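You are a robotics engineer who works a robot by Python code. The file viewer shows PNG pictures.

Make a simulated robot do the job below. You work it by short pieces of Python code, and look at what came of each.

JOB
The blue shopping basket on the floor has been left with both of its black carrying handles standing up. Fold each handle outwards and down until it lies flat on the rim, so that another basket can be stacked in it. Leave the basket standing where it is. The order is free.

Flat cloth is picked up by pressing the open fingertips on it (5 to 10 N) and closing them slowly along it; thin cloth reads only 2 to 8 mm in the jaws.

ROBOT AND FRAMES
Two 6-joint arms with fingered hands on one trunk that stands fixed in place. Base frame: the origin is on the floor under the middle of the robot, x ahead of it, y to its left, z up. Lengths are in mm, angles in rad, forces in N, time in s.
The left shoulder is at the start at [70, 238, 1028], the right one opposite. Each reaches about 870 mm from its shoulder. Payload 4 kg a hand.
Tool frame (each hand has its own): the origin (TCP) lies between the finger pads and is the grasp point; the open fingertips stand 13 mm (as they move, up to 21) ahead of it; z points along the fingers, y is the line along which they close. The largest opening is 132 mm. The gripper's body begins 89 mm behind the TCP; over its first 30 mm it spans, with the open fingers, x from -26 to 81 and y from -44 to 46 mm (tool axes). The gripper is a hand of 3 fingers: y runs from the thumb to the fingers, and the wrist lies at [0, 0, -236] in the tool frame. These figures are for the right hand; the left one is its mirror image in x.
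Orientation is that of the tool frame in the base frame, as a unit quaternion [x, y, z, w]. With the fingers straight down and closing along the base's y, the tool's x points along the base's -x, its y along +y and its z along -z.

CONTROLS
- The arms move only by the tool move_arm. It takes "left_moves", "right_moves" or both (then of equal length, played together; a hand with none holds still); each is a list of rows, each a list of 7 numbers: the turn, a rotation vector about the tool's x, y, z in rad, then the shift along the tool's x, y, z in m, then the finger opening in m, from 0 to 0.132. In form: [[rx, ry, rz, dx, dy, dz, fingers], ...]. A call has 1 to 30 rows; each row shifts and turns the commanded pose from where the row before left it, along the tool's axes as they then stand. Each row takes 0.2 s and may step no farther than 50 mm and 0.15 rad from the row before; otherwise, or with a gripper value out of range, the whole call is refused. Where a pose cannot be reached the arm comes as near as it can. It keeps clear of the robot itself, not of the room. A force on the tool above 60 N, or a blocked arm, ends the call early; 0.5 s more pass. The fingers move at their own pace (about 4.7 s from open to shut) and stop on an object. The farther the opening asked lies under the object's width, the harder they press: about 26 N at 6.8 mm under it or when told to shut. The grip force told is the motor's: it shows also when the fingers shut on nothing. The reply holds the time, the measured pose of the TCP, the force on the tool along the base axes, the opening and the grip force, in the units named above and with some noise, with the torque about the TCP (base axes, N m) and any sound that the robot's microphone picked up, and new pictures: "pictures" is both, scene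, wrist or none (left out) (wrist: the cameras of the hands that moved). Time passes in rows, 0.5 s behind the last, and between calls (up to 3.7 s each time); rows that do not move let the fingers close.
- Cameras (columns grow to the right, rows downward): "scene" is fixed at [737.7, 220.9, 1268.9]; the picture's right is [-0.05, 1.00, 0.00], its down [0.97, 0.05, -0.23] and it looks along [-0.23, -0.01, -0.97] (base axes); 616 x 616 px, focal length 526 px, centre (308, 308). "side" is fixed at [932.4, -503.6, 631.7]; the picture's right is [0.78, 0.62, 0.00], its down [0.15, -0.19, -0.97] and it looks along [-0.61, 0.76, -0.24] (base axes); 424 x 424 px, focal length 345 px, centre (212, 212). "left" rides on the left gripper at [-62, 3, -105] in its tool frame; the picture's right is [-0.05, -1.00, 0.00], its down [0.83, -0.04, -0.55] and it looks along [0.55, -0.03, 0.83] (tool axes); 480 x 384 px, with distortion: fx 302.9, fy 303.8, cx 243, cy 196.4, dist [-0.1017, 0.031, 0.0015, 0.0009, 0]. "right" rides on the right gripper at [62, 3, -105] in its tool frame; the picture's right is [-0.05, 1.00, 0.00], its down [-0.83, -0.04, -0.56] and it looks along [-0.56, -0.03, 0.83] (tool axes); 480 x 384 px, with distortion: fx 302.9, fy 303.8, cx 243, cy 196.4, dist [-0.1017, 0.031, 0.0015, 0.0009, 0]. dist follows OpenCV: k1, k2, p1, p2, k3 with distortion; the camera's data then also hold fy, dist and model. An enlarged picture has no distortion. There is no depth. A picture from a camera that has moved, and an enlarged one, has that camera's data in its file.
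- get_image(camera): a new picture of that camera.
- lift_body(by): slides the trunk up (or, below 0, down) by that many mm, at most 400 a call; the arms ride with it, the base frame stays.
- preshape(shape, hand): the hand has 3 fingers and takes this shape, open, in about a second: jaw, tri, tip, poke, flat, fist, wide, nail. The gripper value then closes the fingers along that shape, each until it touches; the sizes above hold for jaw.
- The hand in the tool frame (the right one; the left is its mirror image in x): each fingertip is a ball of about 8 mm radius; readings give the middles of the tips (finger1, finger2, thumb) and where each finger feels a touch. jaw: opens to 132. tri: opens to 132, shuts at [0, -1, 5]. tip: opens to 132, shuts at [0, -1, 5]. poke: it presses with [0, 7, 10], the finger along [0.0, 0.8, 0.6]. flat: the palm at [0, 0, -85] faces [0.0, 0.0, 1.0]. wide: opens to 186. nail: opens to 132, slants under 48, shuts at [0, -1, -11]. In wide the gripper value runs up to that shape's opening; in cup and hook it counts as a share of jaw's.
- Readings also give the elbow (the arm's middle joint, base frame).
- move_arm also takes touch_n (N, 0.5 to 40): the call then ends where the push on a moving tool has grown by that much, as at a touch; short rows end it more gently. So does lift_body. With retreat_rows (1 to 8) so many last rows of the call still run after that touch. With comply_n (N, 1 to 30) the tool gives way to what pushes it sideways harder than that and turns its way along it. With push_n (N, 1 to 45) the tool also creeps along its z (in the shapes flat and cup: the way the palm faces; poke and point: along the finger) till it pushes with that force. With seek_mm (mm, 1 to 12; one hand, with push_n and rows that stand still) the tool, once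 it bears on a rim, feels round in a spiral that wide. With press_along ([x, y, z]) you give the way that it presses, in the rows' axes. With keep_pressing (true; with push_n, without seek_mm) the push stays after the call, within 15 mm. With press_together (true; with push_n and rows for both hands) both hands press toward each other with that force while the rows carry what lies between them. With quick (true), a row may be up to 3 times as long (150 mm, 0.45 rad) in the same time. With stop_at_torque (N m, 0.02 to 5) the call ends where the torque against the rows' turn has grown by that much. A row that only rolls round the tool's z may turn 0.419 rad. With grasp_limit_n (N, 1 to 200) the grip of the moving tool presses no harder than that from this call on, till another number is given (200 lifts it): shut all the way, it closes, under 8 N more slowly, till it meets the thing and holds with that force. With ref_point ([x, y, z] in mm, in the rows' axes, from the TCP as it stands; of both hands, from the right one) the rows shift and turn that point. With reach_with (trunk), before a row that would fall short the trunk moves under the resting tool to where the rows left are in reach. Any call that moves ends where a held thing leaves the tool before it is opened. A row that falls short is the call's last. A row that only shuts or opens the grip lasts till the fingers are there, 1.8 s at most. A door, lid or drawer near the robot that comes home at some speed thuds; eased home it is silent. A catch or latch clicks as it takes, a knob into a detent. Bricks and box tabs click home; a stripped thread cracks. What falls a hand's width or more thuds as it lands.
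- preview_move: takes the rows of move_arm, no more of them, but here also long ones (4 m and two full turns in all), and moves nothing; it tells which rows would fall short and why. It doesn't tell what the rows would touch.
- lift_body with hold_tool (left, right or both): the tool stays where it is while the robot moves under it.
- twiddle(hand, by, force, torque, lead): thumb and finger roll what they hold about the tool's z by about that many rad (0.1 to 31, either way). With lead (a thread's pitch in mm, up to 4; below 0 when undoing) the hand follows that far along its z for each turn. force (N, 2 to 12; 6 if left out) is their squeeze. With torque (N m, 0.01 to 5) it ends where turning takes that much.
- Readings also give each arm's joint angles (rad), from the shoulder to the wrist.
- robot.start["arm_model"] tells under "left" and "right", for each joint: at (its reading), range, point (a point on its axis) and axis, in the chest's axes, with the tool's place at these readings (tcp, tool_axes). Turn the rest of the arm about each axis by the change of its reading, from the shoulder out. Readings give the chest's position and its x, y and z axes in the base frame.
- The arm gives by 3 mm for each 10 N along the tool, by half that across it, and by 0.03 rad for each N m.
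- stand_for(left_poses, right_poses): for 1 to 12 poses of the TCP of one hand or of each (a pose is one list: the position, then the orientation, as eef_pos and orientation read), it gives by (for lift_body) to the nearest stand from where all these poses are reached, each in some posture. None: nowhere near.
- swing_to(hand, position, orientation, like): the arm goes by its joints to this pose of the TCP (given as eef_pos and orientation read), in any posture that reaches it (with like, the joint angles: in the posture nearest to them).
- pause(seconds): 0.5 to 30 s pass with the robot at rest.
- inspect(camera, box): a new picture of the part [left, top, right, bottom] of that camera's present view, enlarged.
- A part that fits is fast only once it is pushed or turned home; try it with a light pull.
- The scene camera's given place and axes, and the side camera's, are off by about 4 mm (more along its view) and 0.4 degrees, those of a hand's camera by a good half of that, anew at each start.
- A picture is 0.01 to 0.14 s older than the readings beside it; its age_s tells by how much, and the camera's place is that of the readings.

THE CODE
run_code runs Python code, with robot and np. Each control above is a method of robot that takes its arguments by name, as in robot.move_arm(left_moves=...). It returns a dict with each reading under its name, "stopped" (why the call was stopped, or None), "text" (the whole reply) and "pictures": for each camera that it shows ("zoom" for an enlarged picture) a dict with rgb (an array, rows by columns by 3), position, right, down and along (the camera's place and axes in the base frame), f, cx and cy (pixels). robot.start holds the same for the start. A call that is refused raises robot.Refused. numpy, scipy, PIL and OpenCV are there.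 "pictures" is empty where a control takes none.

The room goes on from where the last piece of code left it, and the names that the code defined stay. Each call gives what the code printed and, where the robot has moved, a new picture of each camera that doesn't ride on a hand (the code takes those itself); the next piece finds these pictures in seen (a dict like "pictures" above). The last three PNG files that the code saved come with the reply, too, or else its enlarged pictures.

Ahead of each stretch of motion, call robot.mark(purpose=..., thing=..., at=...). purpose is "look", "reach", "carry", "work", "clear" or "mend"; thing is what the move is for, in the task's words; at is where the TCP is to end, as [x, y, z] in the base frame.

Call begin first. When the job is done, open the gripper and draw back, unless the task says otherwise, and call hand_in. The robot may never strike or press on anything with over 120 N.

Request:
begin()

```text
The code runs in /workdir/runs/start0.
clock: 0.0
left_eef_pos: [359.4, 493.9, 602.8]
left_orientation: [0.0, 1.0, -0.002, -0.001]
left_contact_force: [-0.2, -0.1, 0.8]
left_wrist_torque: [0.01, 0.03, 0.0]
left_width: 131.8
left_grasp_force: 0.1
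left_shape: jaw
left_fingertips: [[-11.5, 74.3, 4.6], [11.8, 74.1, 5.0], [0.4, -74.7, 3.3]]
left_joint angles: [-0.443, 1.395, 0.0, 1.855, 1.274, -1.196, 1.873]
left_elbow: [73.4, 552.1, 964.6]
right_eef_pos: [327.9, -236.9, 402.5]
right_orientation: [-0.001, 1.0, -0.001, -0.001]
right_contact_force: [0.0, -0.1, -1.1]
right_wrist_torque: [-0.01, 0.0, -0.05]
right_width: 131.9
right_grasp_force: 0.1
right_shape: jaw
right_fingertips: [[11.7, 73.5, 5.3], [-11.7, 74.5, 4.4], [0.2, -74.9, 3.9]]
right_joint angles: [-0.253, 0.0, 0.0, 1.693, 0.0, -1.44, -1.571]
right_elbow: [20.0, -239.0, 708.7]
trunk travel left (down, up): [-474.0, 466.0]
chest position: [2.3, 1.3, 1026.7]
chest axes: [[1.0, 0.0, -0.0012], [0.0, 1.0, -0.0011], [0.0012, 0.0011, 1.0]]
at 0 s; pictures: scene, side
```

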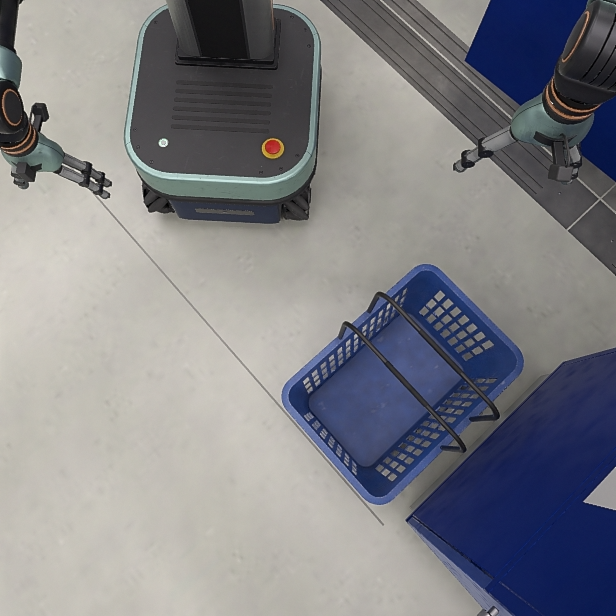

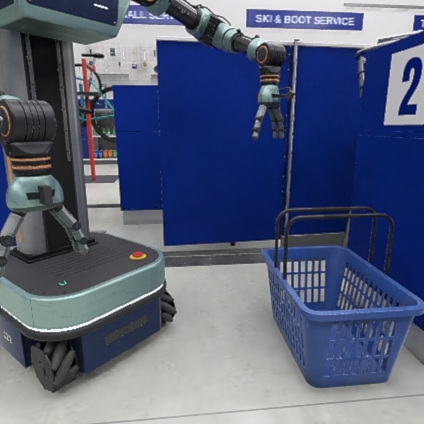

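```python
from PIL import Image
import json
print(robot.start.keys())
for k,v in robot.start['pictures'].items():
    print(k,{a:(b if a!='rgb' else b.shape) for a,b in v.items()})
print(robot.start['arm_model'])
z1=robot.inspect(camera='scene',box=[270,250,540,520])
z2=robot.inspect(camera='side',box=[244,190,424,370])
for n,z in (('z1',z1),('z2',z2)):
    p=z['pictures']['zoom']
    print({a:(b if a!='rgb' else b.shape) for a,b in p.items()})
    Image.fromarray(p['rgb']).save(n+'.png')
```

```text
dict_keys(['stopped', 'text', 'clock', 'left_eef_pos', 'left_orientation', 'left_contact_force', 'left_wrist_torque', 'left_width', 'left_grasp_force', 'left_shape', 'left_fingertips', 'left_joint angles', 'left_elbow', 'right_eef_pos', 'right_orientation', 'right_contact_force', 'right_wrist_torque', 'right_width', 'right_grasp_force', 'right_shape', 'right_fingertips', 'right_joint angles', 'right_elbow', 'trunk travel left (down, up)', 'chest position', 'chest axes', 'pictures', 'arm_model'])
scene {'position': array([ 737.7,  220.9, 1268.9]), 'right': array([-0.0517,  0.9987,  0.    ]), 'down': array([ 0.9724,  0.0504, -0.2278]), 'along': array([-0.2275, -0.0118, -0.9737]), 'f': 525.7, 'cx': 308.0, 'cy': 308.0, 'age_s': 0.076, 'rgb': (616, 616, 3)}
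right {'position': array([ 266.5, -234. ,  505.8]), 'right': array([5.290e-02, 9.986e-01, 2.000e-04]), 'down': array([ 0.8319, -0.0442,  0.5532]), 'along': array([ 0.5525, -0.0291, -0.8331]), 'f': 302.9, 'cx': 243.0, 'cy': 196.4, 'fy': 303.8, 'dist': array([-0.1017,  0.031 ,  0.0015,  0.0009,  0.    ]), 'model': 'radial', 'age_s': 0.044, 'rgb': (384, 480, 3)}
left {'position': array([421.2, 497.6, 706.9]), 'right': array([ 0.0513, -0.9987,  0.0017]), 'down': array([-0.8303, -0.0417,  0.5558]), 'along': array([-0.555 , -0.0299, -0.8313]), 'f': 302.9, 'cx': 243.0, 'cy': 196.4, 'fy': 303.8, 'dist': array([-0.1017,  0.031 ,  0.0015,  0.0009,  0.    ]), 'model': 'radial', 'age_s': 0.047, 'rgb': (384, 480, 3)}
side {'position': array([ 932.4, -503.6,  631.7]), 'right': array([0.7808, 0.6247, 0.    ]), 'down': array([ 0.1486, -0.1857, -0.9713]), 'along': array([-0.6068,  0.7584, -0.2379]), 'f': 345.1, 'cx': 212.0, 'cy': 212.0, 'age_s': 0.084, 'rgb': (424, 424, 3)}
{'left': {'at': [-0.44331, 1.39452, 0.0, 1.85546, 1.27374, -1.19485, 1.87221], 'range': [[-1.15192, 2.96706], [-0.40143, 2.56563], [0.0, 0.0], [0.03491, 2.51327], [-2.86234, 2.86234], [-2.00713, 2.00713], [-3.00197, 3.00197]], 'point': [[68.8, 166.7, 0.7], [68.8, 236.5, 0.8], [61.6, 331.2, -14.4], [71.8, 552.1, -62.5], [166.9, 552.6, -107.6], [357.5, 493.3, -186.2], [357.6, 493.4, -241.2]], 'axis': [[0.0, -1.0, -0.0011], [0.9039, 0.0005, -0.4278], [0.0, 0.0, 0.0], [-0.4211, -0.1744, -0.8901], [-0.8886, 0.2761, 0.3664], [-0.2972, -0.9548, -0.0013], [-0.0012, -0.001, 1.0]], 'slides': [False, False, False, False, False, False, False], 'tcp': [357.8, 493.6, -422.5], 'tool_axes': [[-1.0, 0.0002, -0.0012], [0.0002, 1.0, 0.001], [0.0012, 0.001, -1.0]]}, 'right': {'at': [-0.25237, 0.00035, 0.0, 1.69227, 0.00035, -1.43955, -1.5708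], 'range': [[-1.15192, 2.96706], [-0.40143, 2.56563], [0.0, 0.0], [0.03491, 2.51327], [-2.86234, 2.86234], [-2.00713, 2.00713], [-3.00197, 3.00197]], 'point': [[68.8, -169.0, 0.3], [68.8, -238.8, 0.2], [44.9, -238.8, -92.9], [18.1, -238.6, -317.7], [114.3, -238.5, -360.4], [327.0, -238.5, -388.1], [327.1, -238.4, -443.1]], 'axis': [[0.0, -1.0, -0.0011], [-0.9686, -0.0003, 0.2485], [0.0, 0.0, 0.0], [0.0001, -1.0, -0.0008], [0.9916, 0.0002, -0.1293], [0.0, -1.0, -0.0011], [0.0015, 0.0011, -1.0]], 'slides': [False, False, False, False, False, False, False], 'tcp': [327.4, -238.2, -624.5], 'tool_axes': [[-1.0, 0.0, -0.0015], [0.0, 1.0, 0.0011], [0.0015, 0.0011, -1.0]]}}
{'position': array([ 737.7,  220.9, 1268.9]), 'right': array([-0.0517,  0.9987,  0.    ]), 'down': array([ 0.9724,  0.0504, -0.2278]), 'along': array([-0.2275, -0.0118, -0.9737]), 'f': 1199.3, 'cx': 86.7, 'cy': 132.3, 'age_s': 0.076, 'rgb': (616, 616, 3)}
{'position': array([ 932.4, -503.6,  631.7]), 'right': array([0.7808, 0.6247, 0.    ]), 'down': array([ 0.1486, -0.1857, -0.9713]), 'along': array([-0.6068,  0.7584, -0.2379]), 'f': 812.8, 'cx': -75.4, 'cy': 51.8, 'age_s': 0.084, 'rgb': (424, 424, 3)}
at 0 s; pictures: z1.png, z2.png
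```

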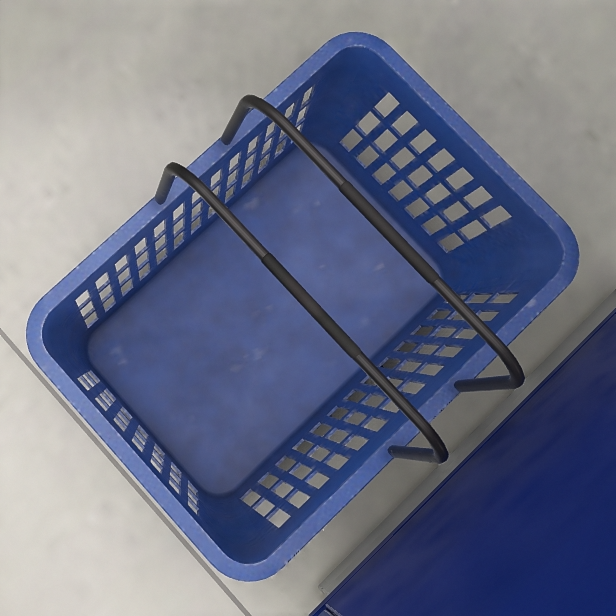

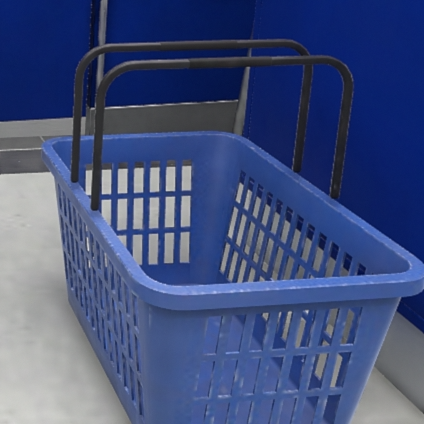

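```python
def ray(p,u,v):
    d=np.array(p['along'])+(u-p['cx'])/p['f']*np.array(p['right'])+(v-p['cy'])/p.get('fy',p['f'])*np.array(p['down'])
    return np.array(p['position'],float),d/np.linalg.norm(d)
def tri(*rs):
    A=np.zeros((3,3));b=np.zeros(3)
    for o,d in rs:
        M=np.eye(3)-np.outer(d,d);A+=M;b+=M@o
    x=np.linalg.solve(A,b)
    return x,[round(float(np.linalg.norm(np.cross(x-o,d))),1) for o,d in rs]
def onz(r,z):
    o,d=r;return o+d*(z-o[2])/d[2]
def proj(p,X):
    d=np.array(X,float)-p['position']
    z=d@p['along']
    return np.array([p['cx']+p['f']*(d@p['right'])/z,p['cy']+p.get('fy',p['f'])*(d@p['down'])/z]).T
np.set_printoptions(precision=1,suppress=True)
Z1=z1['pictures']['zoom'];Z2=z2['pictures']['zoom']
pts={'A near hinge':((160,201),(96,208)),'B near hinge':((227,141),(75,181)),
'A grip1':((267,258),(190,63)),'A grip2':((361,358),(300,60)),'B grip1':((344,186),(159,46)),'B grip2':((438,283),(256,43))}
for k,(a,b) in pts.items(): print(k,tri(ray(Z1,*a),ray(Z2,*b)))
def zoom(cam,box,name):
    p=robot.inspect(camera=cam,box=box)['pictures']['zoom']
    Image.fromarray(p['rgb']).save(name+'.png');return p
Z3=zoom('scene',[315,275,415,375],'z3')
Z4=zoom('scene',[415,375,515,475],'z4')
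Z5=zoom('side',[255,200,345,290],'z5')
```

```text
A near hinge (array([555.9, 274.9, 244.9]), [0.3, 0.3])
B near hinge (array([499.2, 331.5, 243.8]), [0.5, 0.5])
A grip1 (array([623. , 344.7, 409.6]), [0.2, 0.2])
A grip2 (array([703.5, 414.2, 413.5]), [13.6, 13.6])
B grip1 (array([566.2, 399.2, 409.8]), [1.3, 1.3])
B grip2 (array([644.5, 468.3, 413.8]), [9.8, 9.8])
at 0 s; pictures: z3.png, z4.png, z5.png
```

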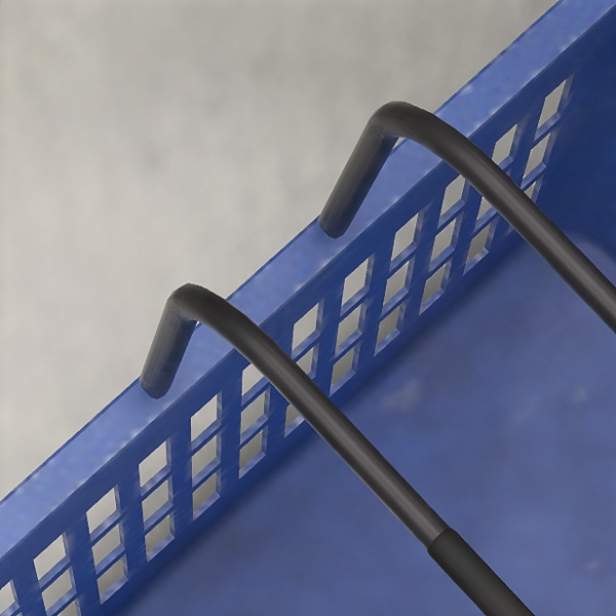

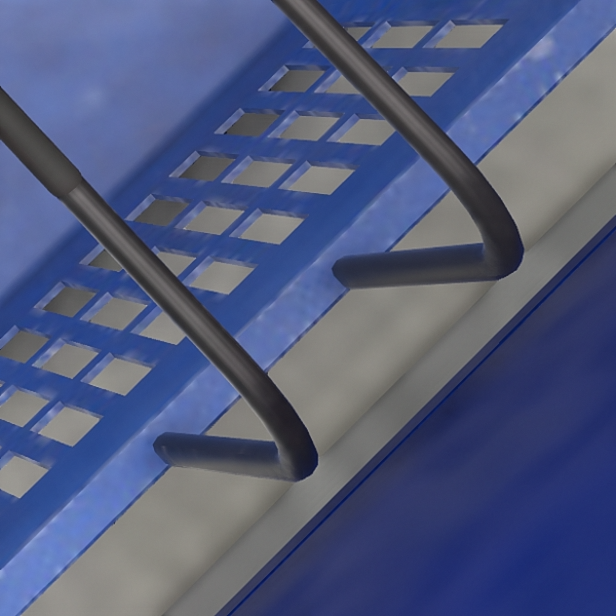

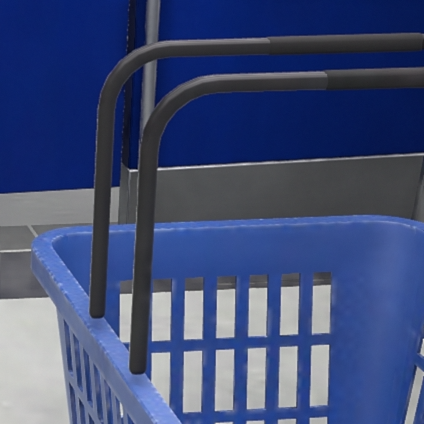

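```python
Z6=zoom('side',[320,195,424,299],'z6')
print('An',tri(ray(Z3,153,388),ray(Z5,138,368)))
print('Bn',tri(ray(Z3,332,227),ray(Z5,97,312)))
print('Ag1',tri(ray(Z3,440,541),ray(Z5,327,80)))
for z in (244,248):
  print('Af',onz(ray(Z4,166,448),z),'Bf',onz(ray(Z4,346,272),z))
for z in (410,):
  for n,q in dict(Ag1=(267,258),Ag2=(361,358),Bg1=(344,186),Bg2=(438,283)).items(): print(n,onz(ray(Z1,*q),z))
S=robot.start['pictures']['scene'];D=robot.start['pictures']['side']
Image.fromarray(robot.start['pictures']['left']['rgb']).save('l.png')
Z7=zoom('scene',[380,330,616,616],'z7')
```

```text
An (array([555.4, 274.1, 245.4]), [0.7, 0.7])
Bn (array([499.5, 329.9, 246.2]), [0.9, 0.9])
Ag1 (array([622.7, 343.8, 409.1]), [0.3, 0.3])
Af [755.3 474.7 244. ] Bf [699.7 530.7 244. ]
Af [755.3 473.7 248. ] Bf [699.8 529.5 248. ]
Ag1 [622.9 344.6 410. ]
Ag2 [690.1 411.9 410. ]
Bg1 [567.4 399.6 410. ]
Bg2 [634.5 466.9 410. ]
at 0 s; pictures: z6.png, l.png, z7.png
```

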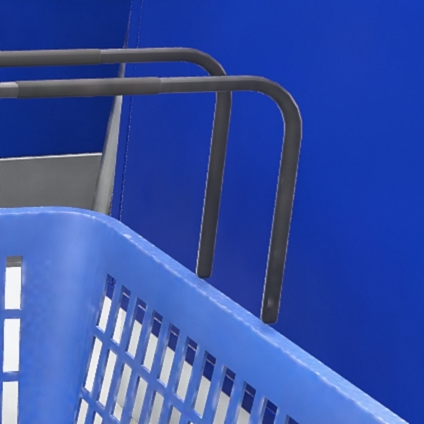

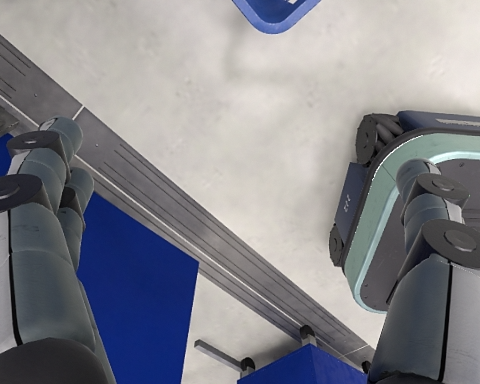

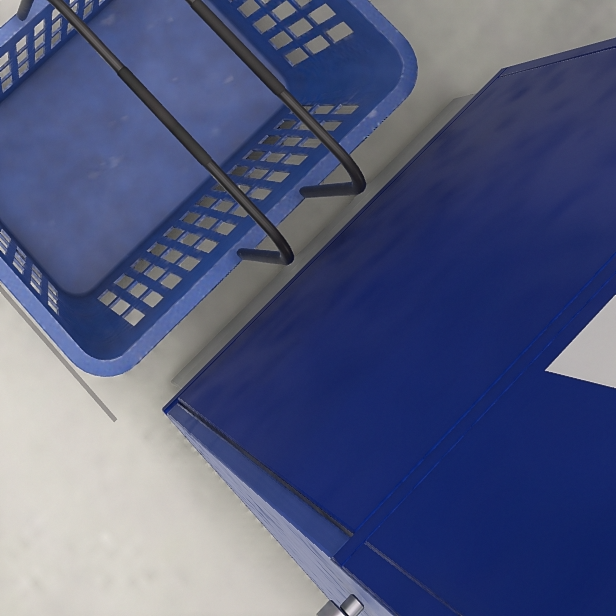

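```python
from scipy.spatial.transform import Rotation as Ro
from scipy.optimize import least_squares
print('Af',tri(ray(Z4,166,448),ray(Z6,270,317)),'Bf',tri(ray(Z4,346,272),ray(Z6,205,272)))
print('Ag2',tri(ray(Z4,69,188),ray(Z6,160,85)),'Bg2',tri(ray(Z1,438,283),ray(Z6,101,56)),'Bg1',tri(ray(Z1,344,186),ray(Z5,269,46)))
C=np.array([627.5,402.2,0]);U=np.array([1,-1,0])/2**.5;W=np.array([1,1,0])/2**.5;K=np.array([0,0,1.])
def loc(X): d=X-C;return np.array([d@U,d@W,d[2]])
Z8=zoom('scene',[275,375,405,505],'z8')
Z9=zoom('scene',[405,255,535,385],'z9')
for z in (60,100,140): print('wall',z,loc(onz(ray(Z7,166,410),z)),loc(onz(ray(Z7,501,70),z)))
print('plinth',loc(onz(ray(Z7,174,380),0)),loc(onz(ray(Z7,455,98),0)))
print('estop',tri(ray(S,273,148),ray(D,137,255)),'led',tri(ray(S,163,143),ray(D,62,283)))
for q in ((220,199),(124,135),(140,178),(321,100)): print('base',onz(ray(S,*q),270))
print('wheel',onz(ray(S,155,213),80),onz(ray(S,143,200),80))
def tool(phi,s=1):
    # phi: lean of the wrist toward +U ; s: sign of tool x along W
    z=-(np.cos(phi)*K+np.sin(phi)*U);x=s*W;y=np.cross(z,x)
    return np.column_stack([x,y,z])
def bar(side,th,w=0,R=163.5,hz=246):
    return C+U*side*(39.5+R*np.sin(th))+W*w+K*(hz+R*np.cos(th))
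def pose(p,Rm): return list(map(float,p))+list(map(float,Ro.from_matrix(Rm).as_quat()))
for s in (1,-1):
 for w in (0,-30,-75):
  for ph in (-15,-25,-35):
    ps=[pose(bar(1,t,w),tool(np.radians(ph),s)) for t in (0,.8,1.57)]
    r=robot.stand_for(left_poses=ps);print(s,w,ph,r['text'][:150])
```

```text
Af (array([756.3, 474. , 247.6]), [1.0, 1.0]) Bf (array([700.8, 529.7, 248.1]), [1.0, 1.0])
Ag2 (array([688.9, 409. , 409.7]), [0.9, 0.9]) Bg2 (array([634.2, 466.9, 409.9]), [0.3, 0.3]) Bg1 (array([566.9, 399.6, 409.3]), [0.4, 0.4])
wall 60 [173.1 232.4  60. ] [-332.9  228.7   60. ]
wall 100 [174.2 223.  100. ] [-315.1  219.4  100. ]
wall 140 [175.3 213.7 140. ] [-297.2  210.2  140. ]
plinth [144.3 230.8   0. ] [-297.9  229.1    0. ]
estop (array([155.3, 114.6, 261.3]), [3.2, 3.2]) led (array([ 154.9, -120.5,  258.1]), [2.3, 2.3])
base [284.4  16.7 270. ]
base [ 149.3 -199.2  270. ]
base [ 246.1 -153.   270. ]
base [ 44.1 212.9 270. ]
wheel [ 242.8 -176.3   80. ] [ 210.5 -209.6   80. ]
1 0 -15 by: None
1 0 -25 by: None
1 0 -35 by: None
1 -30 -15 by: None
1 -30 -25 by: None
1 -30 -35 by: None
1 -75 -15 by: None
1 -75 -25 by: -400.0
1 -75 -35 by: -400.0
-1 0 -15 by: None
-1 0 -25 by: None
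-1 0 -35 by: None
-1 -30 -15 by: None
-1 -30 -25 by: None
-1 -30 -35 by: None
-1 -75 -15 by: None
-1 -75 -25 by: -400.0
-1 -75 -35 by: -400.0
at 0 s; pictures: scene, side, z8.png, z9.png
```

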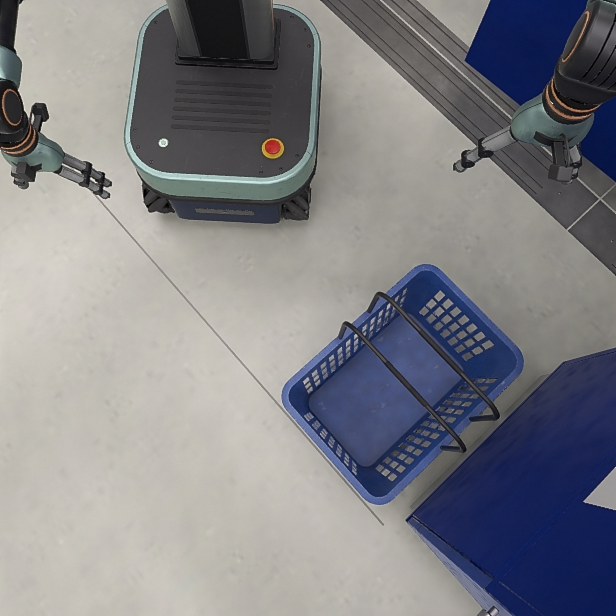

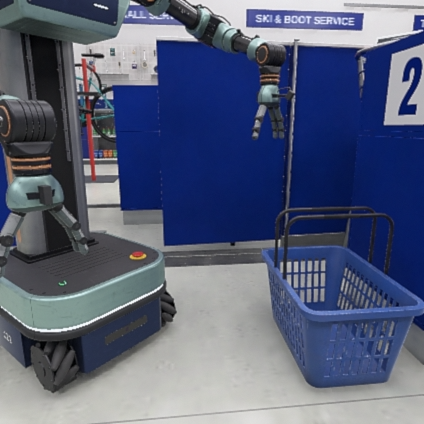

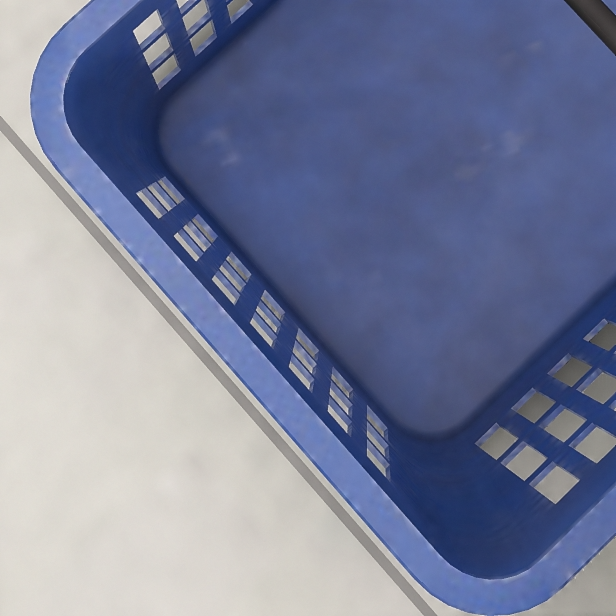

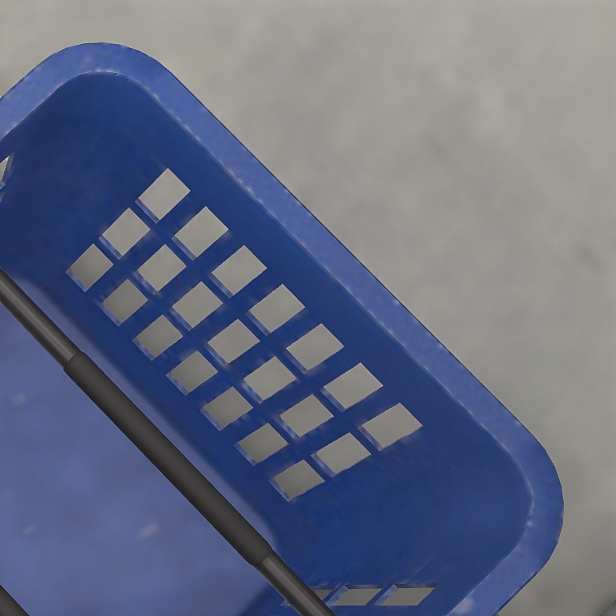

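```python
for n,(Zp,q) in dict(Aout=(Z8,(240,378)),Ain=(Z8,(265,350)),Bout=(Z9,(340,242)),Bin=(Z9,(320,263))).items(): print(n,loc(onz(ray(Zp,*q),240)))
AM=robot.start['arm_model']
def fk(q,chest,arm='left'):
    m=AM[arm];T=np.eye(4);pts=[]
    for i in range(7):
        a=np.array(m['axis'][i]);p=np.array(m['point'][i])
        pts.append((T@np.r_[p,1])[:3]+chest)
        if np.linalg.norm(a)<.5: continue
        Rr=Ro.from_rotvec(a/np.linalg.norm(a)*(q[i]-m['at'][i])).as_matrix()
        Ti=np.eye(4);Ti[:3,:3]=Rr;Ti[:3,3]=p-Rr@p;T=T@Ti
    return (T@np.r_[m['tcp'],1])[:3]+chest,T[:3,:3]@np.array(m['tool_axes']).T,pts
def ik(p,Rm,chest,q0,arm='left'):
    rg=np.array(AM[arm]['range']);idx=[0,1,3,4,5,6]
    def f(x):
        q=np.zeros(7);q[idx]=x;a,b,_=fk(q,chest,arm)
        return np.r_[a-p,200*Ro.from_matrix(b.T@Rm).as_rotvec()]
    r=least_squares(f,np.clip(np.array(q0)[idx],rg[idx,0]+1e-3,rg[idx,1]-1e-3),bounds=(rg[idx,0],rg[idx,1]))
    q=np.zeros(7);q[idx]=r.x;return q,np.linalg.norm(r.fun)
ch0=np.array(robot.start['chest position']);q0=robot.start['left_joint angles']
np.set_printoptions(precision=2,suppress=True,linewidth=170)
for dz in (-300,-400):
 ch=ch0+[0,0,dz]
 for s in (-1,1):
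  q=q0
  print('dz',dz,'s',s)
  for side,th,w,ph in ((-1,0,-25,0),(-1,45,-25,0),(-1,90,-25,0),(1,0,-75,0),(1,45,-75,-15),(1,90,-75,-25),(1,90,-75,-35),(1,90,-25,-35)):
    q,e=ik(bar(side,np.radians(th),w)-tool(np.radians(ph),s)[:,2]*4,tool(np.radians(ph),s),ch,q)
    _,_,pts=fk(q,ch)
    print(side,th,w,ph,q,round(e,1),'elbow',pts[3].round(),'w',loc(pts[3])[1].round(),'d',np.linalg.norm(pts[5]-pts[1]).round())
```

```text
Aout [210.7   4.5 240. ]
Ain [196.    3.2 240. ]
Bout [-209.9   -4.7  240. ]
Bin [-197.   -4.  240.]
dz -300 s -1
-1 0 -25 0 [ 0.73  0.42  0.    1.29  0.36 -2.01  2.23] 8.9 elbow [288. 369. 529.] w -264.0 d 545.0
-1 45 -25 0 [ 0.42  0.72  0.    1.45  0.69 -1.9   2.27] 0.0 elbow [197. 450. 521.] w -271.0 d 515.0
-1 90 -25 0 [ 0.25  0.72  0.    1.28  0.69 -1.6   2.16] 0.0 elbow [160. 449. 501.] w -298.0 d 546.0
1 0 -75 0 [ 0.76  0.2   0.    1.28  0.18 -2.01  2.3 ] 16.5 elbow [310. 302. 521.] w -296.0 d 546.0
1 45 -75 -15 [ 0.84  0.09  0.    1.    0.26 -1.67  2.34] 0.0 elbow [329. 266. 537.] w -307.0 d 586.0
1 90 -75 -25 [ 0.92  0.06  0.    0.43  0.41 -1.09  2.17] 0.0 elbow [345. 258. 559.] w -302.0 d 634.0
1 90 -75 -35 [ 0.77  0.11  0.    0.64  0.61 -1.06  2.09] 0.0 elbow [315. 273. 520.] w -312.0 d 622.0
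1 90 -25 -35 [ 1.01  0.15  0.    0.19  0.7  -0.87  1.89] 14.6 elbow [356. 285. 586.] w -275.0 d 639.0
dz -300 s 1
-1 0 -25 0 [ 0.73  0.42  0.    1.29  0.36 -2.01 -0.91] 8.9 elbow [288. 369. 529.] w -264.0 d 545.0
-1 45 -25 0 [ 0.42  0.72  0.    1.45  0.69 -1.9  -0.87] 0.0 elbow [197. 450. 521.] w -271.0 d 515.0
-1 90 -25 0 [ 0.25  0.72  0.    1.28  0.69 -1.6  -0.98] 0.0 elbow [160. 449. 501.] w -298.0 d 546.0
1 0 -75 0 [ 0.76  0.2   0.    1.28  0.18 -2.01 -0.84] 16.5 elbow [310. 302. 521.] w -296.0 d 545.0
1 45 -75 -15 [ 0.84  0.09  0.    1.    0.26 -1.67 -0.8 ] 0.0 elbow [329. 266. 537.] w -307.0 d 586.0
1 90 -75 -25 [ 0.92  0.06  0.    0.43  0.41 -1.09 -0.97] 0.0 elbow [345. 258. 559.] w -302.0 d 634.0
1 90 -75 -35 [ 0.77  0.11  0.    0.64  0.61 -1.06 -1.05] 0.0 elbow [315. 273. 520.] w -312.0 d 622.0
1 90 -25 -35 [ 1.01  0.15  0.    0.19  0.7  -0.87 -1.25] 14.6 elbow [356. 285. 586.] w -275.0 d 639.0
dz -400 s -1
-1 0 -25 0 [-0.72  2.57  0.    1.47  2.73 -0.85  2.21] 35.5 elbow [270. 412. 811.] w -246.0 d 512.0
-1 45 -25 0 [-0.71  2.36  0.    1.53  2.38 -0.9   2.32] 0.0 elbow [241. 464. 782.] w -230.0 d 500.0
-1 90 -25 0 [-0.97  2.27  0.    1.48  2.36 -0.67  2.24] 0.0 elbow [258. 483. 721.] w -204.0 d 510.0
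1 0 -75 0 [-0.63  2.57  0.    1.67  2.86 -0.63  2.18] 84.8 elbow [254. 412. 827.] w -257.0 d 470.0
1 45 -75 -15 [-0.66  2.57  0.    1.91  2.86 -0.1   2.19] 149.3 elbow [258. 412. 823.] w -254.0 d 417.0
1 90 -75 -25 [-1.05  2.57  0.    1.78  1.92  0.5   3.  ] 178.8 elbow [319. 412. 735.] w -211.0 d 447.0
1 90 -75 -35 [-1.09  2.57  0.    1.76  1.91  0.6   3.  ] 164.8 elbow [323. 412. 726.] w -208.0 d 451.0
1 90 -25 -35 [-1.12  2.57  0.    1.67  1.92  0.59  3.  ] 171.6 elbow [326. 412. 718.] w -206.0 d 471.0
dz -400 s 1
-1 0 -25 0 [-0.72  2.57  0.    1.47  2.73 -0.85 -0.93] 35.5 elbow [270. 412. 811.] w -246.0 d 512.0
-1 45 -25 0 [-0.7   2.36  0.    1.53  2.38 -0.9  -0.82] 0.0 elbow [241. 464. 782.] w -230.0 d 500.0
-1 90 -25 0 [-0.97  2.27  0.    1.48  2.36 -0.67 -0.9 ] 0.0 elbow [258. 483. 721.] w -204.0 d 510.0
1 0 -75 0 [-0.63  2.57  0.    1.67  2.86 -0.63 -0.97] 84.8 elbow [254. 412. 827.] w -257.0 d 470.0
1 45 -75 -15 [-0.66  2.57  0.    1.91  2.86 -0.1  -0.95] 149.2 elbow [259. 412. 823.] w -254.0 d 417.0
1 90 -75 -25 [-1.09  2.57  0.    1.59  1.32  0.56  0.6 ] 169.3 elbow [324. 412. 725.] w -208.0 d 489.0
1 90 -75 -35 [-1.13  2.57  0.    1.57  1.41  0.64  0.51] 154.3 elbow [327. 412. 715.] w -205.0 d 493.0
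1 90 -25 -35 [-1.15  2.57  0.    1.46  1.34  0.64  0.62] 157.3 elbow [329. 412. 710.] w -204.0 d 514.0
at 0 s; pictures: none, as the robot has not moved
```

```python
qn=[.6,.3,0,1.1,.4,-1.5,2.2]
def ok(side,th,w,ph,dz,back=4):
    Rm=tool(np.radians(ph),-1)
    q,e=ik(bar(side,np.radians(th),w)-Rm[:,2]*back,Rm,ch0+[0,0,dz],qn)
    return e<.5 and q[5]>-1.95 and q[3]>.4 and q[1]<1.5
for dz in (-170,-190,-220):
    print('B',dz,[(th,b,next((ph for ph in range(0,-50,-5) if ok(-1,th,-20,ph,dz,b)),None)) for th,b in ((0,50),(0,4),(45,4),(90,4))])
for dz in (-280,-320,-360,-400):
    print('A',dz,[(th,b,next((ph for ph in range(0,-60,-3) if ok(1,th,-80,ph,dz,b)),None)) for th,b in ((0,40),(0,4),(30,4),(60,4),(90,4))])
for up in (0,100,140,170,200):
    q,e=ik(np.array([328,-237,402.5+up]),Ro.from_quat([0,1,0,0]).as_matrix(),ch0,robot.start['right_joint angles'],'right');print(up,q,e,fk(q,ch0,'right')[2][3])
Za=zoom('scene',[0,60,240,300],'za');Zb=zoom('side',[0,200,200,400],'zb')
Image.fromarray(robot.start['pictures']['right']['rgb']).save('r.png')
```

```text
B -170 [(0, 50, 0), (0, 4, 0), (45, 4, 0), (90, 4, 0)]
B -190 [(0, 50, 0), (0, 4, 0), (45, 4, 0), (90, 4, 0)]
B -220 [(0, 50, -5), (0, 4, 0), (45, 4, 0), (90, 4, 0)]
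A -280 [(0, 40, -18), (0, 4, -12), (30, 4, 0), (60, 4, -9), (90, 4, -30)]
A -320 [(0, 40, -24), (0, 4, -18), (30, 4, 0), (60, 4, -3), (90, 4, -21)]
A -360 [(0, 40, -27), (0, 4, -24), (30, 4, -15), (60, 4, -3), (90, 4, -15)]
A -400 [(0, 40, -30), (0, 4, -27), (30, 4, -24), (60, 4, 0), (90, 4, -9)]
0 [-0.26 -0.    0.    1.7  -0.   -1.44 -1.57] 1.4323085026728248e-13 [  19.04 -237.14  709.22]
100 [-0.28 -0.    0.    2.03 -0.   -1.76 -1.57] 2.374963140045052e-13 [  12.42 -236.93  710.38]
140 [-0.26 -0.    0.    2.14 -0.   -1.89 -1.57] 1.7218655617729073e-13 [  18.89 -236.8   709.25]
170 [-0.23 -0.    0.    2.22 -0.   -1.99 -1.57] 4.667303816215028e-12 [  27.65 -236.68  707.93]
200 [-0.25 -0.    0.    2.31 -0.01 -2.01 -1.58] 13.208834917498752 [  21.59 -235.74  708.82]
at 0 s; pictures: za.png, zb.png, r.png
```

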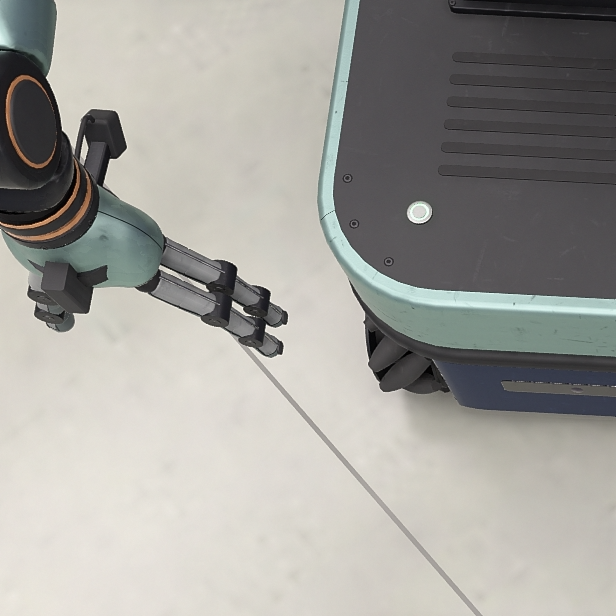

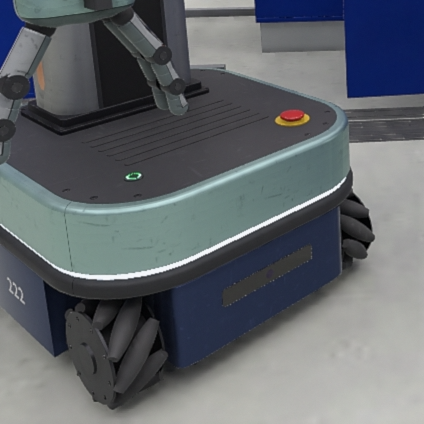

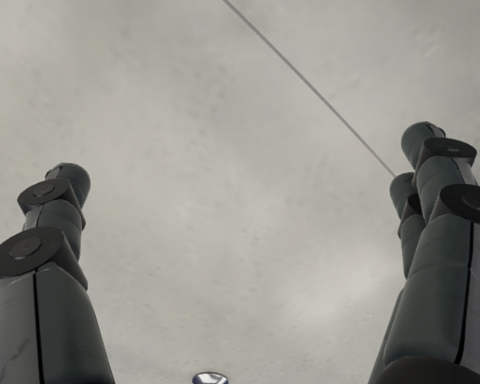

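```python
from scipy.spatial.transform import Slerp
last=robot.start
def cur(r=None):
    r=r or last;return np.array(r['left_eef_pos'],float),Ro.from_quat(r['left_orientation']).as_matrix()
def rows_of(start,wps):
    p,Rm=start;out=[]
    for p2,R2,g in wps:
        out.append([float(v) for v in np.r_[Ro.from_matrix(Rm.T@R2).as_rotvec(),Rm.T@(p2-p)/1000,g/1000]]);p,Rm=p2,R2
    return out
def ease(n):
    t=np.arange(1,n+1)/n;return .5*t+.5*(3*t*t-2*t**3)
def line(a,b,n,g):
    sl=Slerp([0,1],Ro.from_matrix([a[1],b[1]]))
    return [(a[0]+(b[0]-a[0])*t,sl(min(t,1)).as_matrix(),g) for t in ease(n)]
def show(r):
    for k in ('stopped','clock','left_eef_pos','left_orientation','left_contact_force','left_wrist_torque','left_width','left_grasp_force','left_fingertips','left_joint angles','right_eef_pos','chest position'): print(k,r.get(k))
RB=tool(np.radians(-6),-1)
preB=bar(-1,0,-20)-RB[:,2]*48
tgt=preB+[0,0,210]
rows=rows_of(cur(),line(cur(),(tgt,RB),10,46))
pv=robot.preview_move(left_moves=rows);print(pv['text'])
robot.mark(purpose='reach',thing='nearer black carrying handle',at=[float(v) for v in preB])
last=robot.move_arm(left_moves=rows,pictures='wrist');print(last['text'])
L1=last['pictures']['left'];Image.fromarray(L1['rgb']).resize((960,768)).save('l1.png')
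```

```text
every row is in reach
left fingertips at the last pose, as now bent (base frame): [[538.0, 480.0, 656.0], [521.0, 463.0, 656.0], [634.0, 366.0, 672.0]]
clock: 2.6
left_eef_pos: [583.1, 418.2, 667.7]
left_orientation: [-0.381, 0.923, -0.044, 0.022]
left_contact_force: [-0.2, 0.2, -1.0]
left_wrist_torque: [-0.01, 0.01, 0.01]
left_width: 45.0
left_grasp_force: 0.0
left_shape: jaw
left_fingertips: [[-11.7, 29.7, 5.2], [12.1, 29.6, 5.3], [-0.3, -32.8, 3.9]]
left_joint angles: [0.635, 0.466, 0.0, 1.285, 0.478, -1.88, 2.244]
left_elbow: [264.6, 383.3, 815.9]
right_eef_pos: [327.6, -236.7, 402.7]
right_orientation: [-0.001, 1.0, -0.001, -0.001]
right_contact_force: [0.0, -0.8, 0.0]
right_wrist_torque: [-0.02, 0.0, -0.03]
right_width: 131.9
right_grasp_force: 0.0
right_shape: jaw
right_fingertips: [[11.7, 73.5, 5.3], [-11.7, 74.5, 4.4], [0.2, -74.9, 3.9]]
right_joint angles: [-0.255, -0.002, 0.0, 1.696, -0.003, -1.442, -1.571]
right_elbow: [17.3, -239.3, 712.4]
left joints allow a turn about the tool's z of: [5.236, -0.698]
trunk travel left (down, up): [-474.0, 466.0]
chest position: [1.3, 0.6, 1027.6]
chest axes: [[1.0, 0.0, -0.0019], [0.0, 1.0, -0.0007], [0.0019, 0.0007, 1.0]]
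at 3 s; pictures: scene, side, l1.png
```

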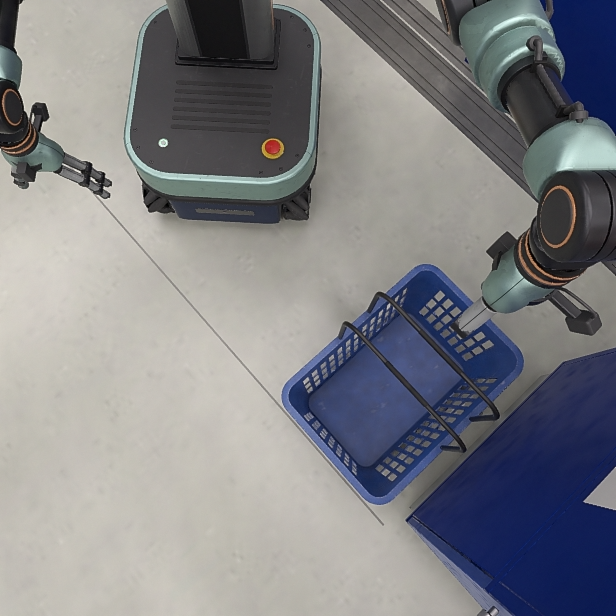

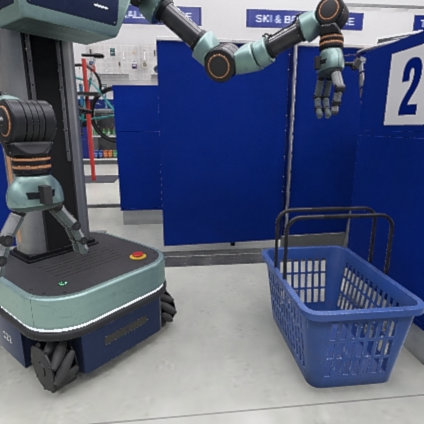

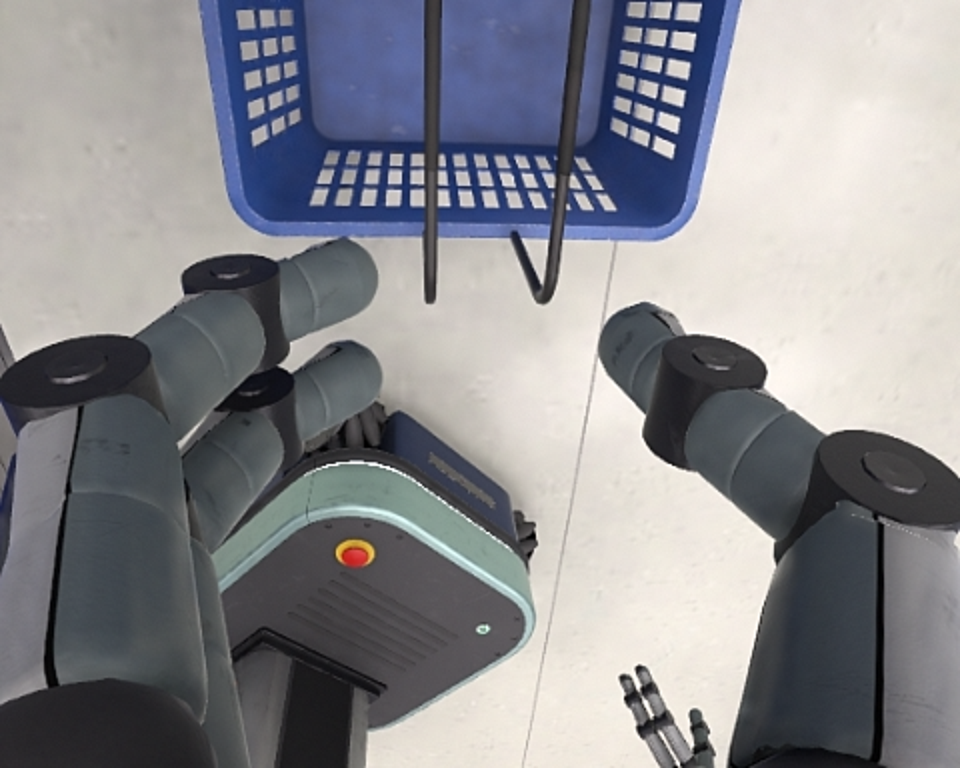

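```python
import cv2
from PIL import ImageDraw
def handle_pts(side,th,du=0,dz=0):
    prof=[(-141.5,r) for r in np.linspace(0,128,8)]+[(-106.5-35*np.cos(a),128.5+35*np.sin(a)) for a in np.linspace(0,np.pi/2,5)]+[(w,163.5) for w in (-80,-47.5,-20,0)]
    prof+=[(-w,r) for w,r in prof[::-1]]
    return np.array([bar(side,th,w,r)+U*du+K*dz for w,r in prof])
def overlay(p,P,name,sc=2):
    im=Image.fromarray(p['rgb']);im=im.resize((im.width*sc,im.height*sc),Image.BICUBIC);d=ImageDraw.Draw(im)
    for X in P:
        if (X-p['position'])@p['along']<20: continue
        u,v=proj(p,X)*sc;d.ellipse([u-2,v-2,u+2,v+2],fill=(255,255,0))
    im.save(name)
LZ1=robot.inspect(camera='left',box=[100,0,380,224])['pictures']['zoom']
HP=np.vstack([handle_pts(-1,0),handle_pts(1,0)])
overlay(LZ1,HP,'o1.png')
last=robot.lift_body(by=-210);show(last)
LZ2=robot.inspect(camera='left',box=[60,0,480,336])['pictures']['zoom']
overlay(LZ2,HP,'o2.png')
for p in (LZ1,LZ2): print({a:(b if a!='rgb' else b.shape) for a,b in p.items()})
```

```text
stopped None
clock 5.8
left_eef_pos [582.4, 419.9, 459.0]
left_orientation [-0.381, 0.923, -0.046, 0.022]
left_contact_force [0.0, 0.0, -0.6]
left_wrist_torque [0.02, 0.02, 0.01]
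left_width 45.8
left_grasp_force 0.1
left_fingertips [[-11.4, 30.5, 5.9], [12.1, 31.0, 4.6], [-0.3, -32.8, 3.9]]
left_joint angles [0.634, 0.468, 0.0, 1.286, 0.482, -1.876, 2.244]
right_eef_pos [328.4, -236.8, 191.8]
chest position [1.9, 1.1, 817.9]
{'position': array([617.2, 472.8, 772.5]), 'right': array([ 0.74, -0.67,  0.1 ]), 'down': array([-0.6 , -0.58,  0.55]), 'along': array([-0.31, -0.47, -0.83]), 'f': 488.6, 'cx': 245.8, 'cy': 337.7, 'age_s': 0.038, 'rgb': (384, 480, 3)}
{'position': array([616., 473., 563.]), 'right': array([ 0.74, -0.67,  0.1 ]), 'down': array([-0.6 , -0.58,  0.55]), 'along': array([-0.31, -0.47, -0.83]), 'f': 320.4, 'cx': 208.3, 'cy': 226.1, 'age_s': 0.044, 'rgb': (384, 480, 3)}
at 6 s; pictures: scene, side, o1.png, o2.png
```

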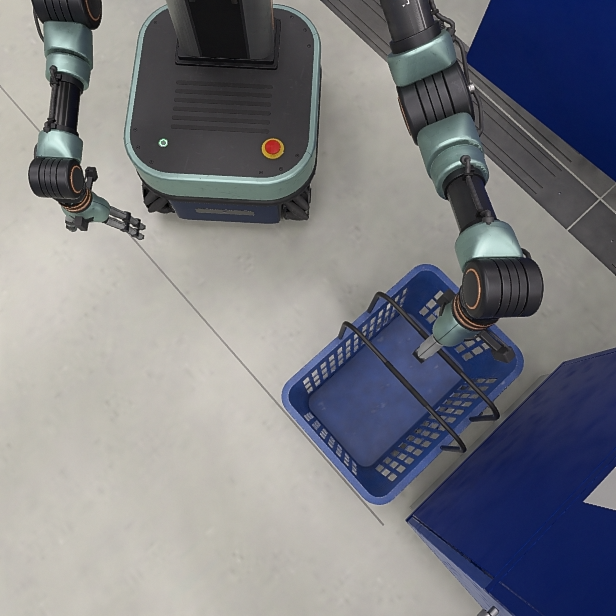

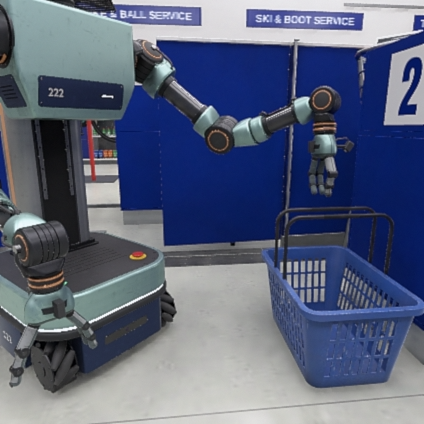

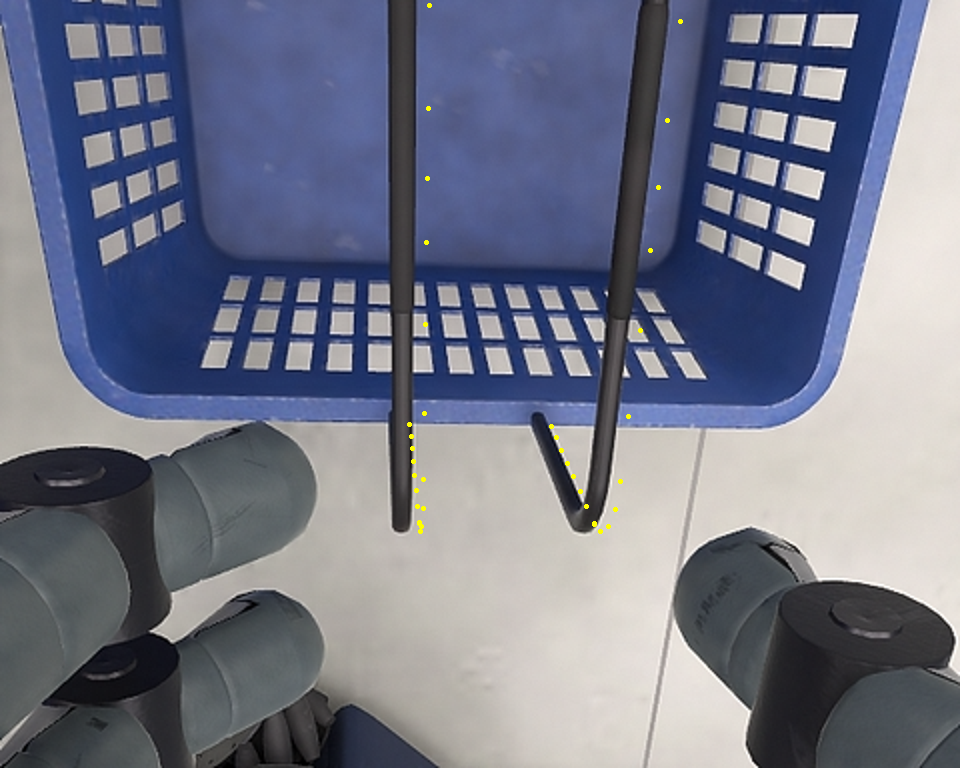

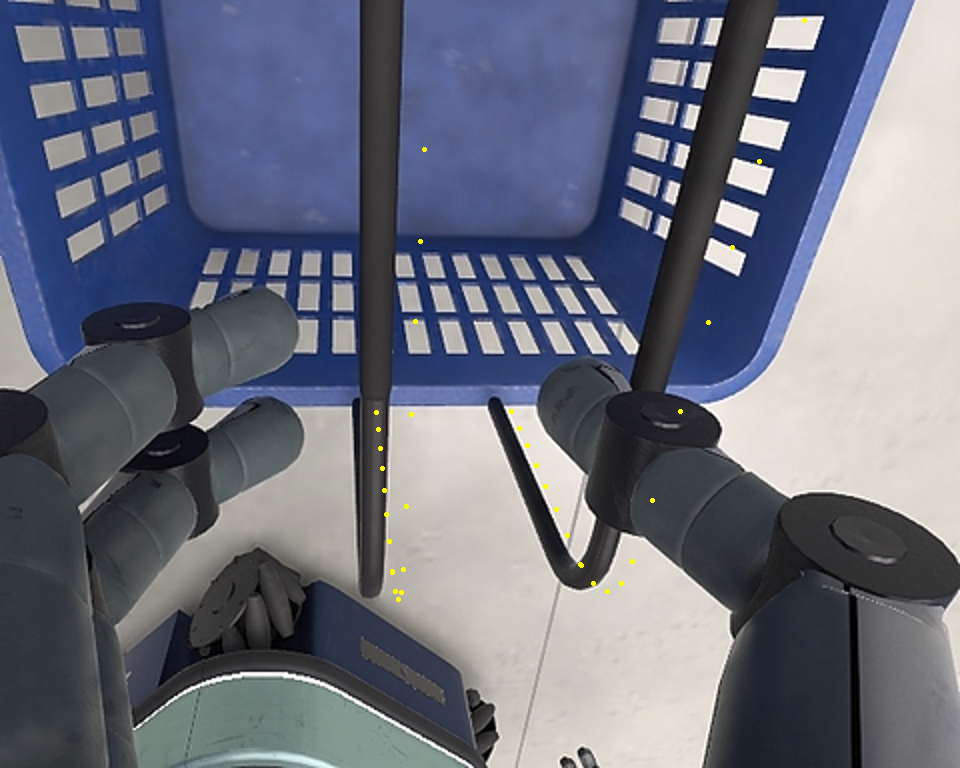

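```python
def model(x,u,w,z):
    a=x[3];Uu=U*np.cos(a)+W*np.sin(a);Ww=W*np.cos(a)-U*np.sin(a)
    return C+U*x[0]+W*x[1]+K*(x[2]+z)+Uu*u+Ww*w
obs=[(LZ1,(-39.5,-47.5,409.5),(402,312)),(LZ1,(39.5,-47.5,409.5),(619,317)),(LZ1,(39.5,47.5,409.5),(654,4)),(LZ1,(39.5,-144,246.5),(538,417)),
     (LZ2,(-39.5,-47.5,409.5),(376,400)),(LZ2,(39.5,-144,246.5),(495,403))]
lns=[(LZ1,-39.5,(402.5,10)),(LZ2,-39.5,(382,10)),(LZ2,-39.5,(379,200)),(LZ2,39.5,(753,10)),(LZ2,39.5,(655,370))]
def res(x):
    r=[]
    for p,m,q in obs: r+=list(proj(p,model(x,*m))*2-q)
    for p,u,q in lns:
        a=proj(p,model(x,u,-40,409.5))*2;b=proj(p,model(x,u,40,409.5))*2;d=(b-a)/np.linalg.norm(b-a);e=np.array(q)-a
        r.append(d[0]*e[1]-d[1]*e[0])
    return np.array(r)
f=least_squares(res,np.zeros(4));print(f.x,np.degrees(f.x[3]),f.fun)
p,Rm=cur();tips=np.array([p+Rm@np.array(t) for t in last['left_fingertips']])
print([proj(LZ2,t)*2 for t in tips],[8*LZ2['f']*2/((t-LZ2['position'])@LZ2['along']) for t in tips])
Zc=robot.inspect(camera='side',box=[280,140,370,230])['pictures']['zoom'];overlay(Zc,np.vstack([tips,HP]),'o3.png')
Zd=robot.inspect(camera='scene',box=[380,290,480,390])['pictures']['zoom'];overlay(Zd,np.vstack([tips,HP]),'o4.png',1)
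overlay(LZ2,tips,'o2.png')
```

```text
[-9.09  3.74 -4.06  0.01] 0.4081970825182321 [-1.   -0.48 -3.16 -1.18 -3.99 -0.08 -1.56  4.4   3.21 -3.22  2.49  3.53  3.8  -1.22 -2.25 -1.1  -0.79]
[array([256.15, 341.55]), array([262.46, 450.56]), array([584.48, 413.6 ])] [np.float64(43.06548161353436), np.float64(39.14119847475807), np.float64(40.89425015210498)]
at 6 s; pictures: o3.png, o4.png, o2.png
```

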